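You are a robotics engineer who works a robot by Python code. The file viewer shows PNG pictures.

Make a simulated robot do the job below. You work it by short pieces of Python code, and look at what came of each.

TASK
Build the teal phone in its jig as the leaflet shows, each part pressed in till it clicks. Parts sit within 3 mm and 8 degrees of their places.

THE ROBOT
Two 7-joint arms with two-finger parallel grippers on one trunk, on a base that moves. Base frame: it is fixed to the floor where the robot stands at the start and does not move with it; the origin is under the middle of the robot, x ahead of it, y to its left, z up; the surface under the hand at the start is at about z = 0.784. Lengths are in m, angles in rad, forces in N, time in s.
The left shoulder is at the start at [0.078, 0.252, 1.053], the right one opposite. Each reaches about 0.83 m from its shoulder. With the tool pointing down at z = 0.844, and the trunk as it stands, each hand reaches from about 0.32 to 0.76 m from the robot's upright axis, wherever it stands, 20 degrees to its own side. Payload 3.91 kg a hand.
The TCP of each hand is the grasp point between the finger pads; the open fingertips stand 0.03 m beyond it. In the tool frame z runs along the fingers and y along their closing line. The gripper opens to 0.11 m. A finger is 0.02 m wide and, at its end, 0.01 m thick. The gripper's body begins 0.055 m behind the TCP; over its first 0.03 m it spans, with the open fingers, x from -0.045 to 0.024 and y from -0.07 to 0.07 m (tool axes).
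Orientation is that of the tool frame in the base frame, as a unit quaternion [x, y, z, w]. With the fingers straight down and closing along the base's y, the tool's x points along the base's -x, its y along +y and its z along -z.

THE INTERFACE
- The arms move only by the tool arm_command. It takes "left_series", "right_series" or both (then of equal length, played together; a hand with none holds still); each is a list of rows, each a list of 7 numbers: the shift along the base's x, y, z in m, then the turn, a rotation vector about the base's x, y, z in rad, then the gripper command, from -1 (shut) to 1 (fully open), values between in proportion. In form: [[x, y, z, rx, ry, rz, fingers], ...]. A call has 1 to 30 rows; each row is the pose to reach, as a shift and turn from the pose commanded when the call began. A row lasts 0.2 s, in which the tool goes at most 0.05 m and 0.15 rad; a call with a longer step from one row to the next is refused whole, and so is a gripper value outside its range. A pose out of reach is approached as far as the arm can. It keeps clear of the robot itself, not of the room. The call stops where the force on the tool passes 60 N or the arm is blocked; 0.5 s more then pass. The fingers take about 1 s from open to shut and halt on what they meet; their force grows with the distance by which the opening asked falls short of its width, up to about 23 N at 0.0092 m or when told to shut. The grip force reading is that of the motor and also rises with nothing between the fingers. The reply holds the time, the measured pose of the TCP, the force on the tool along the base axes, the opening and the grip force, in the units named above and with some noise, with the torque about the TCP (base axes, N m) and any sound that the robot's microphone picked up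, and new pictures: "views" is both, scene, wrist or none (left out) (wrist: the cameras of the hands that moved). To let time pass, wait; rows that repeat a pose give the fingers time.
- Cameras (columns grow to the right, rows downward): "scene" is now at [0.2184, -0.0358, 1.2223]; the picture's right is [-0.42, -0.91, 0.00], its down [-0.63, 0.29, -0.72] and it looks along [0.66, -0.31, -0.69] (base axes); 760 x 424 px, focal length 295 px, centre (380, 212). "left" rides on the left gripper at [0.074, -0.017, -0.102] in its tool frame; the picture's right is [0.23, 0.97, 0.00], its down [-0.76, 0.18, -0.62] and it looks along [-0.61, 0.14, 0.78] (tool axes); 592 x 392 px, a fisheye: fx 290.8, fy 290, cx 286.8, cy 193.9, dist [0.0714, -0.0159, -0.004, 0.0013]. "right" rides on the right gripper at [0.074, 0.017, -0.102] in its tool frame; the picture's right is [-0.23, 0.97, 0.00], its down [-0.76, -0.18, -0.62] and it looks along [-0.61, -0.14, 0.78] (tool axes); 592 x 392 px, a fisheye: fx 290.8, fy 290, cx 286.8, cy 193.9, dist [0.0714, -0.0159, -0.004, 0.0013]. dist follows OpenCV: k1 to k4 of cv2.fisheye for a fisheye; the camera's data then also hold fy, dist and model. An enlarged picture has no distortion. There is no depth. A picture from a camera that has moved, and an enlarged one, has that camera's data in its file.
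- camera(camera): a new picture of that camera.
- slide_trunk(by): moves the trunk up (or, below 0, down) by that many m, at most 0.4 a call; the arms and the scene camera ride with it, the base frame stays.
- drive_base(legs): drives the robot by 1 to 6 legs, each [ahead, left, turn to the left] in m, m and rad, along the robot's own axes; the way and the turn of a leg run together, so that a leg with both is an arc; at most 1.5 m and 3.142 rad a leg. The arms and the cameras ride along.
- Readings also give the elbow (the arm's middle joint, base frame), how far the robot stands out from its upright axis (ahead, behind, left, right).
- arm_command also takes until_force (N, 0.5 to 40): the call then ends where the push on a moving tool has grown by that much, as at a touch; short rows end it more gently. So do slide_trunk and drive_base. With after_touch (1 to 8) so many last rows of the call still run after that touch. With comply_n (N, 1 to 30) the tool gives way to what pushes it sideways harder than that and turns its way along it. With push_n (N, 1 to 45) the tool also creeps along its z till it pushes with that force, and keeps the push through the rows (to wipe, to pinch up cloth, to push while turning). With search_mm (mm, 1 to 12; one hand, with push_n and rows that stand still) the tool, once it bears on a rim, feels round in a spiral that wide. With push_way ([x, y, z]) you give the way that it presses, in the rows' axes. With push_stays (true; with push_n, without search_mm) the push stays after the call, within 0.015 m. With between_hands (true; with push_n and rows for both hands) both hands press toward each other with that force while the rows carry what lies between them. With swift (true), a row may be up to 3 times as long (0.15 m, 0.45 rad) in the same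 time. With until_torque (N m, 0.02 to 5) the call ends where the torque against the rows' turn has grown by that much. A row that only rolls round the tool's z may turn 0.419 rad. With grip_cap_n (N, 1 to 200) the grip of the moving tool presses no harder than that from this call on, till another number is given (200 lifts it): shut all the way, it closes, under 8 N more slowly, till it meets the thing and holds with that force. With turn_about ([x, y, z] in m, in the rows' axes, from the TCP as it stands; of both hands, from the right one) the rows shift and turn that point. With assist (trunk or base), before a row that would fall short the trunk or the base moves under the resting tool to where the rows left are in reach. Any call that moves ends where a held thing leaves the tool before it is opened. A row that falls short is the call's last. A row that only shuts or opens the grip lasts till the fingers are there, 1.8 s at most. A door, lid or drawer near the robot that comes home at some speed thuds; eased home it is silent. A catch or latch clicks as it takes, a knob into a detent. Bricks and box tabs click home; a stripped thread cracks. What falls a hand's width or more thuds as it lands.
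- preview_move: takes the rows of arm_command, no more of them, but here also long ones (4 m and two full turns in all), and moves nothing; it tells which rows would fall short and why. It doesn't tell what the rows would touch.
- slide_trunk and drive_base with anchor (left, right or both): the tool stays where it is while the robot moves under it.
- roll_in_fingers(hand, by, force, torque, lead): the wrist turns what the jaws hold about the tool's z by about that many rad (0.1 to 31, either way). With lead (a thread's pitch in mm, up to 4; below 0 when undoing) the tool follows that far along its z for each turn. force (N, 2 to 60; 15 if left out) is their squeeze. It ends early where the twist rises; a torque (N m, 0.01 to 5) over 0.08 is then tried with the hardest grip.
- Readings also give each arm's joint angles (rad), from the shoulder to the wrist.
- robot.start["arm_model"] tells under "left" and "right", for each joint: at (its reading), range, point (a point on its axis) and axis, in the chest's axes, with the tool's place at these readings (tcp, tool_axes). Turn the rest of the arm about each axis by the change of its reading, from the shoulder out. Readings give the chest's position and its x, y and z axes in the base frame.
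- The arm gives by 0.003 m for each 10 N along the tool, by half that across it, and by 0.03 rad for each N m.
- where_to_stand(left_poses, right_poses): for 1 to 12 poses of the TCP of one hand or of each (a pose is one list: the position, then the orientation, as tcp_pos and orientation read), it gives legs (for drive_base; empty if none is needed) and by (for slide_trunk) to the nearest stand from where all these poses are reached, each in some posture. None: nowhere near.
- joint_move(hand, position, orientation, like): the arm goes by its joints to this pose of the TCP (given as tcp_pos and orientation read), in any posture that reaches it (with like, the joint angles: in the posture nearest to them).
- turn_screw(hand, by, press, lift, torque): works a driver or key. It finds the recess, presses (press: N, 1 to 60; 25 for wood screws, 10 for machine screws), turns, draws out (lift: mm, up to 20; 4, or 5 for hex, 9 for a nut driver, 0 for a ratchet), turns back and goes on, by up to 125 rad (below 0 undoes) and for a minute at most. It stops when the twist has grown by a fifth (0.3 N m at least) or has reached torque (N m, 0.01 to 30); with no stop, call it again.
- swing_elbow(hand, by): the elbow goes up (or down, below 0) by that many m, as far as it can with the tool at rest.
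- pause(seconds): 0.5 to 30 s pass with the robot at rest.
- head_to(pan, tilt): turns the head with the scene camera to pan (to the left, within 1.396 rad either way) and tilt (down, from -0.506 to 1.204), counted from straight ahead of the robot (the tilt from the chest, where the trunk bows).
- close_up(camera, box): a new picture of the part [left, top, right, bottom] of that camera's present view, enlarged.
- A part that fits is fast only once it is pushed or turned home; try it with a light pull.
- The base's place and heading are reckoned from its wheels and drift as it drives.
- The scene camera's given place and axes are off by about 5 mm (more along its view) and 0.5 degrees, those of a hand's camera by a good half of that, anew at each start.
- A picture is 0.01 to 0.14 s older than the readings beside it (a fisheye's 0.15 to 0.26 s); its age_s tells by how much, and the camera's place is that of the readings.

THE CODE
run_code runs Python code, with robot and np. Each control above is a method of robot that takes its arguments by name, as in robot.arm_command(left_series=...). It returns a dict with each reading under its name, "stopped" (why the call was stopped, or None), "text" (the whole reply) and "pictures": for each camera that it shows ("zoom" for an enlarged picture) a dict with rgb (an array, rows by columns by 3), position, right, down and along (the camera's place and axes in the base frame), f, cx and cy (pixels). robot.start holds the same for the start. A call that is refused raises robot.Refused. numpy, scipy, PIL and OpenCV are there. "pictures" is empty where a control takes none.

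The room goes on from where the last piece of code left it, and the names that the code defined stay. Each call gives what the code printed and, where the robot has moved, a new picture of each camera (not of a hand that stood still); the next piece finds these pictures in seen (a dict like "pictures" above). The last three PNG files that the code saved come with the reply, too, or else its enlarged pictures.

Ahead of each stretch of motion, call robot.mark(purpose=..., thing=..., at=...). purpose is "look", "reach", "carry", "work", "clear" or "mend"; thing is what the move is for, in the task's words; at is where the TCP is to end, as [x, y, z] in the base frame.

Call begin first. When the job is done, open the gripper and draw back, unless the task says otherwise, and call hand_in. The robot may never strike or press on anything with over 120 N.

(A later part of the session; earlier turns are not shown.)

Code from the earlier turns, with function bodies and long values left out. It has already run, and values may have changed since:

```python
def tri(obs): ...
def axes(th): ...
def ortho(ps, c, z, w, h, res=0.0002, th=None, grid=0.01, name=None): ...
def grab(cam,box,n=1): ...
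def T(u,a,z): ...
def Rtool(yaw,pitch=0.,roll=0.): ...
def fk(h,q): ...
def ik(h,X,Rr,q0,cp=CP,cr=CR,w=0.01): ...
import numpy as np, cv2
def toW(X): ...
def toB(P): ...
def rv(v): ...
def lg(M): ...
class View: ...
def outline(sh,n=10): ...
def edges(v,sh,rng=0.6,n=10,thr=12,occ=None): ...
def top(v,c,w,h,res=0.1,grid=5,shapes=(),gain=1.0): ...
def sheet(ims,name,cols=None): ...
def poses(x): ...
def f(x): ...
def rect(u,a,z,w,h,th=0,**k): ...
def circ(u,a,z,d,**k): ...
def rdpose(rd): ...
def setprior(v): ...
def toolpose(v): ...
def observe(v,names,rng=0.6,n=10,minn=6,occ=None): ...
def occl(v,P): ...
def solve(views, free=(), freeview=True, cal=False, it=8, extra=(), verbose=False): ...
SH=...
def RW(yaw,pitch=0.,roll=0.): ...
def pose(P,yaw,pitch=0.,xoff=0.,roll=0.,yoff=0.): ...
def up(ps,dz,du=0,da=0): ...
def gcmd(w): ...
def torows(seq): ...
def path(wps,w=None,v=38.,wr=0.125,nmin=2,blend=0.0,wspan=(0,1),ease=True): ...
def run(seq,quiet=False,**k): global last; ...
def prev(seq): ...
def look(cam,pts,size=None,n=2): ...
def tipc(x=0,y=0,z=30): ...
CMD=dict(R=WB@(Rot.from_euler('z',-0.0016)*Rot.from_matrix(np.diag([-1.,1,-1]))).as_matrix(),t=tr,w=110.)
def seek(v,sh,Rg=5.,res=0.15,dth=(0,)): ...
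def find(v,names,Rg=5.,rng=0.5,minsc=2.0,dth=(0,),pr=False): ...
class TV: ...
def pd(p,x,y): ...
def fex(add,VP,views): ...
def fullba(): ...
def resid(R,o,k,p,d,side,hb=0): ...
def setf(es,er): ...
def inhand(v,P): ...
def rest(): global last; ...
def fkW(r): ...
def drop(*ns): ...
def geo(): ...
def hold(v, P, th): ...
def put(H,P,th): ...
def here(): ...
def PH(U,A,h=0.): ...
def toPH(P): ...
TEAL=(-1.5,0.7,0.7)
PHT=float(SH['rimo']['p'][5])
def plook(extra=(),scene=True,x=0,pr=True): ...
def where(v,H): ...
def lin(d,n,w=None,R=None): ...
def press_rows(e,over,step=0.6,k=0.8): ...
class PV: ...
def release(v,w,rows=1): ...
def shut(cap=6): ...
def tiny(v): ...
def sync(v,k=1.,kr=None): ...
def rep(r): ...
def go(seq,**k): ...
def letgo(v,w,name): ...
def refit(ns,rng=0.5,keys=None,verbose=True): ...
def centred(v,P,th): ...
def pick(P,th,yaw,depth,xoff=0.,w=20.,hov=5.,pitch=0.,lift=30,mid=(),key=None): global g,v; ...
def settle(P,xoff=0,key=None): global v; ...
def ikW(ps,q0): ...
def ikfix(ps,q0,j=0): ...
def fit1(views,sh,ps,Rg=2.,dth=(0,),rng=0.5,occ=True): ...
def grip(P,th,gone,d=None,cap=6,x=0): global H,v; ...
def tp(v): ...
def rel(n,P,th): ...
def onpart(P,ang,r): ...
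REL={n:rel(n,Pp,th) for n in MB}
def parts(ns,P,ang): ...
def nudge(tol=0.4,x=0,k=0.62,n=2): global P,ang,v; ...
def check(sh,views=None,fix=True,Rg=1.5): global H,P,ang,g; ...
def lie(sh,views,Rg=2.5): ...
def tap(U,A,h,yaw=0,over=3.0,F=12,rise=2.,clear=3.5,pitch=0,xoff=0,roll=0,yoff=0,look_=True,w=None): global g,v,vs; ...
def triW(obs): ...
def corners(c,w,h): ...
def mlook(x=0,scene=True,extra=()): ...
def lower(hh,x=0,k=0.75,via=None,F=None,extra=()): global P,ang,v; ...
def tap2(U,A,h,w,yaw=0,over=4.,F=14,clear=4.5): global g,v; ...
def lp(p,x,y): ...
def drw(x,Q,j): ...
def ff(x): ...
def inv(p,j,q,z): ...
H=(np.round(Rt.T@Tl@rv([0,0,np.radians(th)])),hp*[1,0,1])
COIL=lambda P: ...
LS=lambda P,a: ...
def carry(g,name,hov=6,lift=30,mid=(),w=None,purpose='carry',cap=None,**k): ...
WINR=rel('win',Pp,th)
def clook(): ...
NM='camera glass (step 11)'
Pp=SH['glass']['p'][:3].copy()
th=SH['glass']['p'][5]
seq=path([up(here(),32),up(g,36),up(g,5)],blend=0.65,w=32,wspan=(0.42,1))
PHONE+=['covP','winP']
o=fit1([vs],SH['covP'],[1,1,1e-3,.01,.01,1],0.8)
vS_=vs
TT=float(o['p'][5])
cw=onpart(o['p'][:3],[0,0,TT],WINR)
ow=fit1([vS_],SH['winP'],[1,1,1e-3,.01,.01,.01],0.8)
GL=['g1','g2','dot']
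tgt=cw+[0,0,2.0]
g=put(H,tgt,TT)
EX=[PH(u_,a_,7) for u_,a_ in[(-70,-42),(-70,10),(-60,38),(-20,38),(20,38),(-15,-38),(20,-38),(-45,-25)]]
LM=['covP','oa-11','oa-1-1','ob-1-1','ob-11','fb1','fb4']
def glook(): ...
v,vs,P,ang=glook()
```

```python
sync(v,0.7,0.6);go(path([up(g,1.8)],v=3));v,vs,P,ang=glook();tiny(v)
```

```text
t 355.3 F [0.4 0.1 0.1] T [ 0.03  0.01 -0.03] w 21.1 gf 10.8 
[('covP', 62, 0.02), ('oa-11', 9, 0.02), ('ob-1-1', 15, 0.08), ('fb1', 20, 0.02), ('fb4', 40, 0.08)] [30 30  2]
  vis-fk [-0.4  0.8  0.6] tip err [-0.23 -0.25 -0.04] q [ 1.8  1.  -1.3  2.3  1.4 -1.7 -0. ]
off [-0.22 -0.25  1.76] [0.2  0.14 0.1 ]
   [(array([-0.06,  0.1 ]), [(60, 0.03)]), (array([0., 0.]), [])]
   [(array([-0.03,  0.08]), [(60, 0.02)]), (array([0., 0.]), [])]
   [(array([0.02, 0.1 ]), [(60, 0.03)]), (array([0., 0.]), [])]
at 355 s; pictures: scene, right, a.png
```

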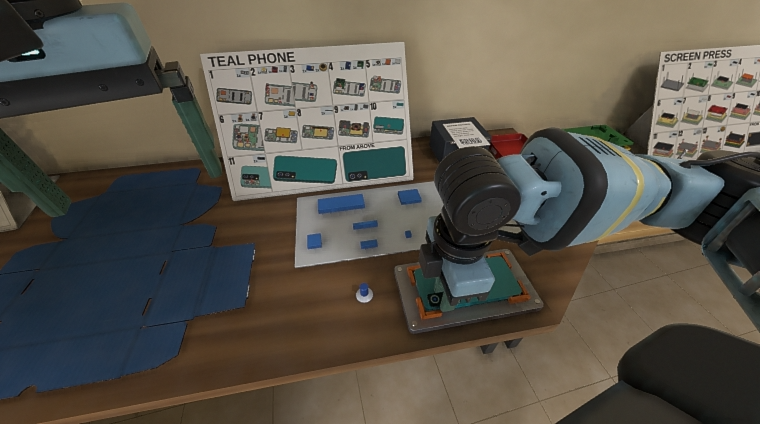

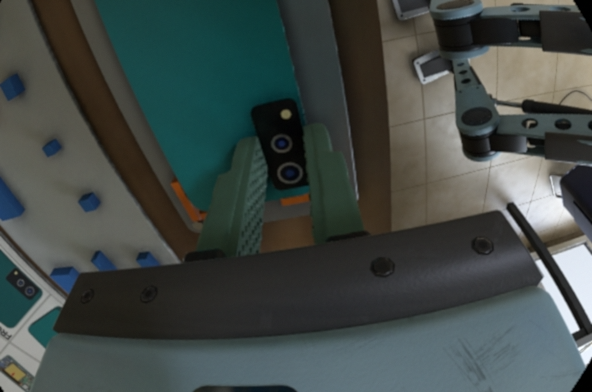

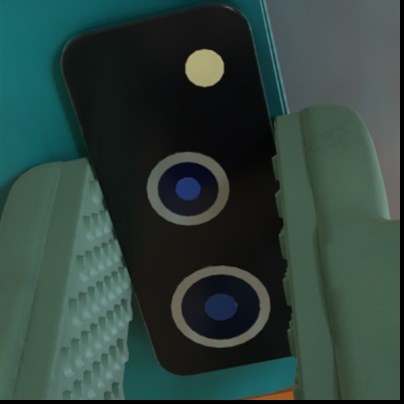

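```python
go([(CMD['R'],CMD['t'],28.)])
def glook0():
    v=look('right',[tipc()]+EX+[SH['fb1']['p'][:3],SH['fb4']['p'][:3]]);find(v,LM,2.5,minsc=1.5);solve([v]);observe(v,LM,0.4);solve([v]);return v
v=glook0();tiny(v)
oks=[lie(s_,[v],2) for s_ in parts(GL,tgt,[0,0,TT])]
if all(oks):
    _pl=plook;plook=lambda **k:(glook0(),None)
    sync(v,0.5,0.3);q_=toPH(tgt);tap2(q_[0],q_[1],9.7,3.,yaw=90,over=4.2);tiny(v)
```

```text
t 356.4 F [-0.1 -0.1  0.2] T [-0.01  0.01  0.01] w 28.3 gf 0.1 
lies [-0.77 -0.07  0.  ] [(60, 0.02)]
lies [-0.65 -0.07  0.  ] [(60, 0.01)]
lies [-0.53 -0.05  0.  ] [(60, 0.02)]
t 360.1 F [ 1.3  0.5 10.8] T [-0.04 -0.08 -0.01] w 2.4 gf 0.1  heard: snap
t 360.6 F [ 0.9 -0.2 10.2] T [ 0.02 -0.1  -0.02] w 2.4 gf 0.0 
tip [-47.28 -25.38  10.04]
at 361 s; pictures: scene, right, a.png
```

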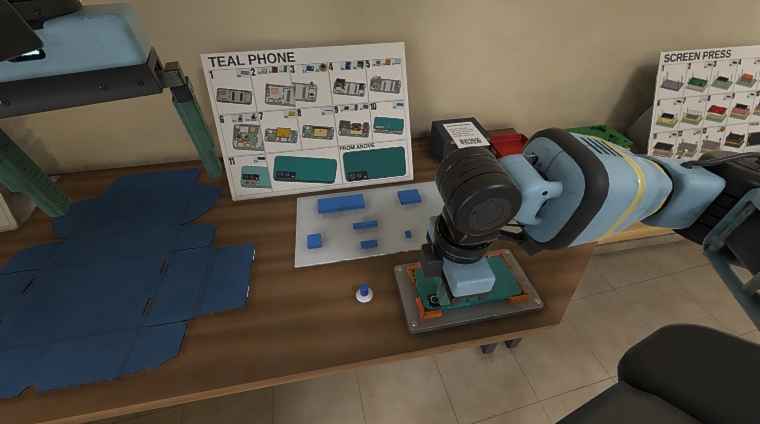

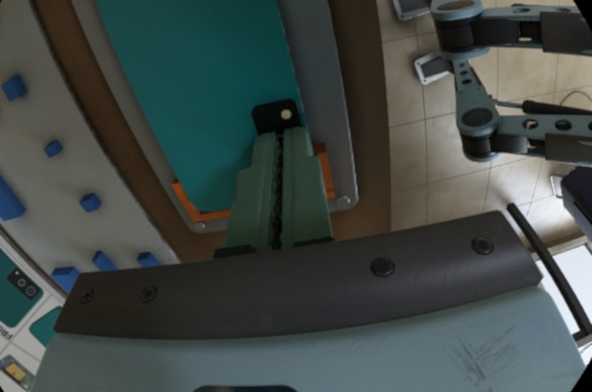

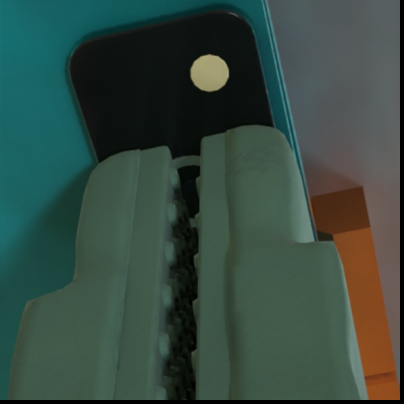

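```python
g=pose([70,-120,905],0)
seq=path([up(here(),45),g],blend=0.8,w=110,wspan=(0.15,1));print(prev(seq))
robot.mark(purpose='clear',thing='teal phone',at=list(toB(g[1])));go(seq)
LM2=['covP','oa-11','oa-1-1','oa11','ob-1-1','ob-11','ob11','ob1-1','fb1','fb3','fb4','fb5','fb6']
v=look('right',[PH(u_,a_,7) for u_ in(-70,-30,20,70) for a_ in(-30,30)]+[SH[n]['p'][:3] for n in('fb1','fb3','fb4')]);find(v,LM2,2.5,minsc=1.5);solve([v]);observe(v,LM2,0.4);solve([v])
vs=look('scene',[PH(-50,-10),PH(50,0),[-96,0,792],[100,0,792],[230,0,792]],n=4);find(vs,LM2,1.,minsc=1.5);solve([vs])
for s_ in parts(GL,tgt,[0,0,TT]):
    o=fit1([v,vs],s_,[2,2,2,.01,.01,1],1.5);print((o['p']-s_['p'])[:3].round(2),o['stat'])
o=fit1([v,vs],SH['covP'],[2,2,2,.01,.01,1],1.0);print(toPH(o['p']).round(2),o['p'][5]-PHT,o['stat'])
sheet([grab('scene',[385,240,555,335],2)['rgb'],grab('scene',[285,155,610,335],2)['rgb']],'a.png')
```

```text
every row is in reach
t 365.0 F [0.4 0.3 0.3] T [0. 0. 0.] w 109.9 gf 0.0 
[-0.1   0.05 -0.08] [(60, 0.02), (60, 0.03)]
[-0.09  0.06 -0.06] [(60, 0.02), (60, 0.03)]
[-0.08  0.05 -0.03] [(60, 0.02), (60, 0.04)]
[-0.07  0.13  7.69] -0.33836081802918794 [(60, 0.04), (60, 0.03)]
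at 365 s; pictures: scene, right, a.png
```

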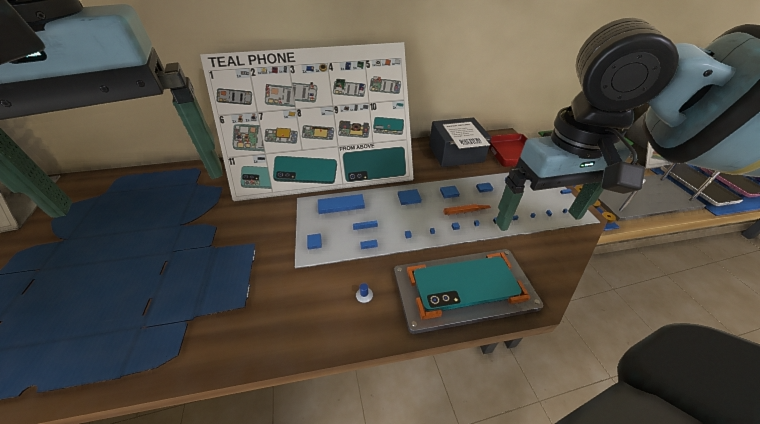

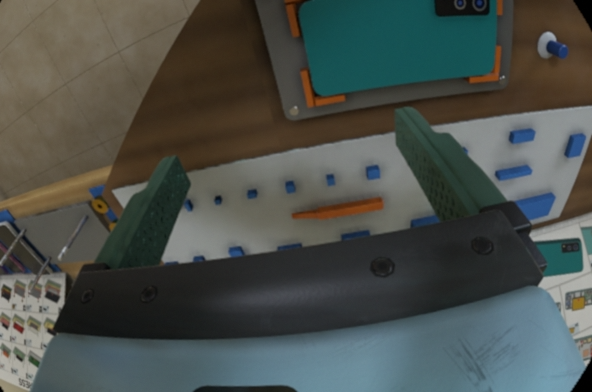

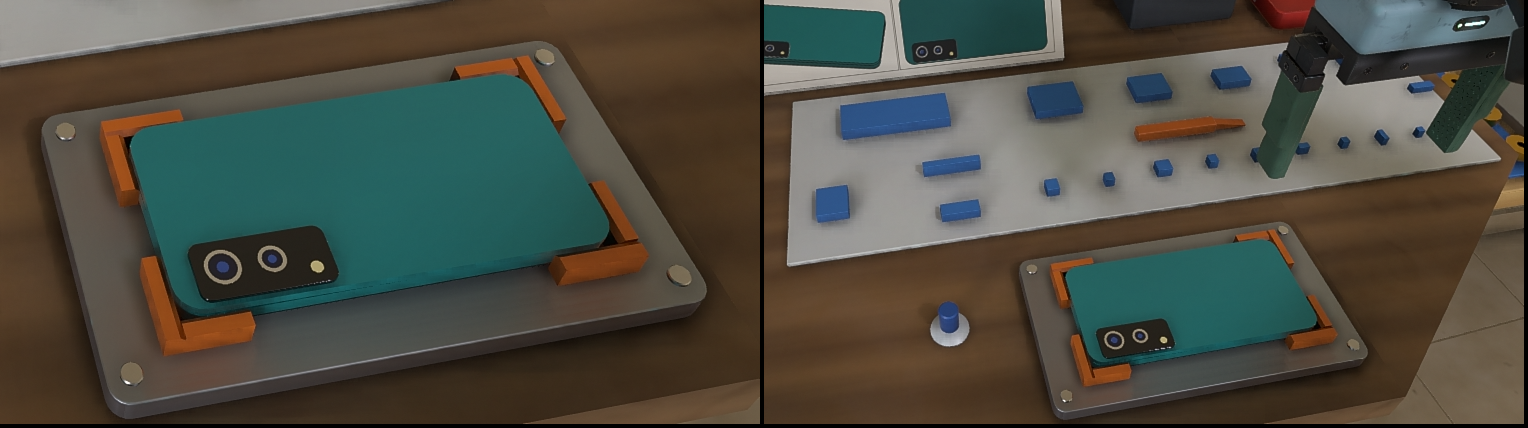

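Request:
hand_in()

```text
Handed in.
```

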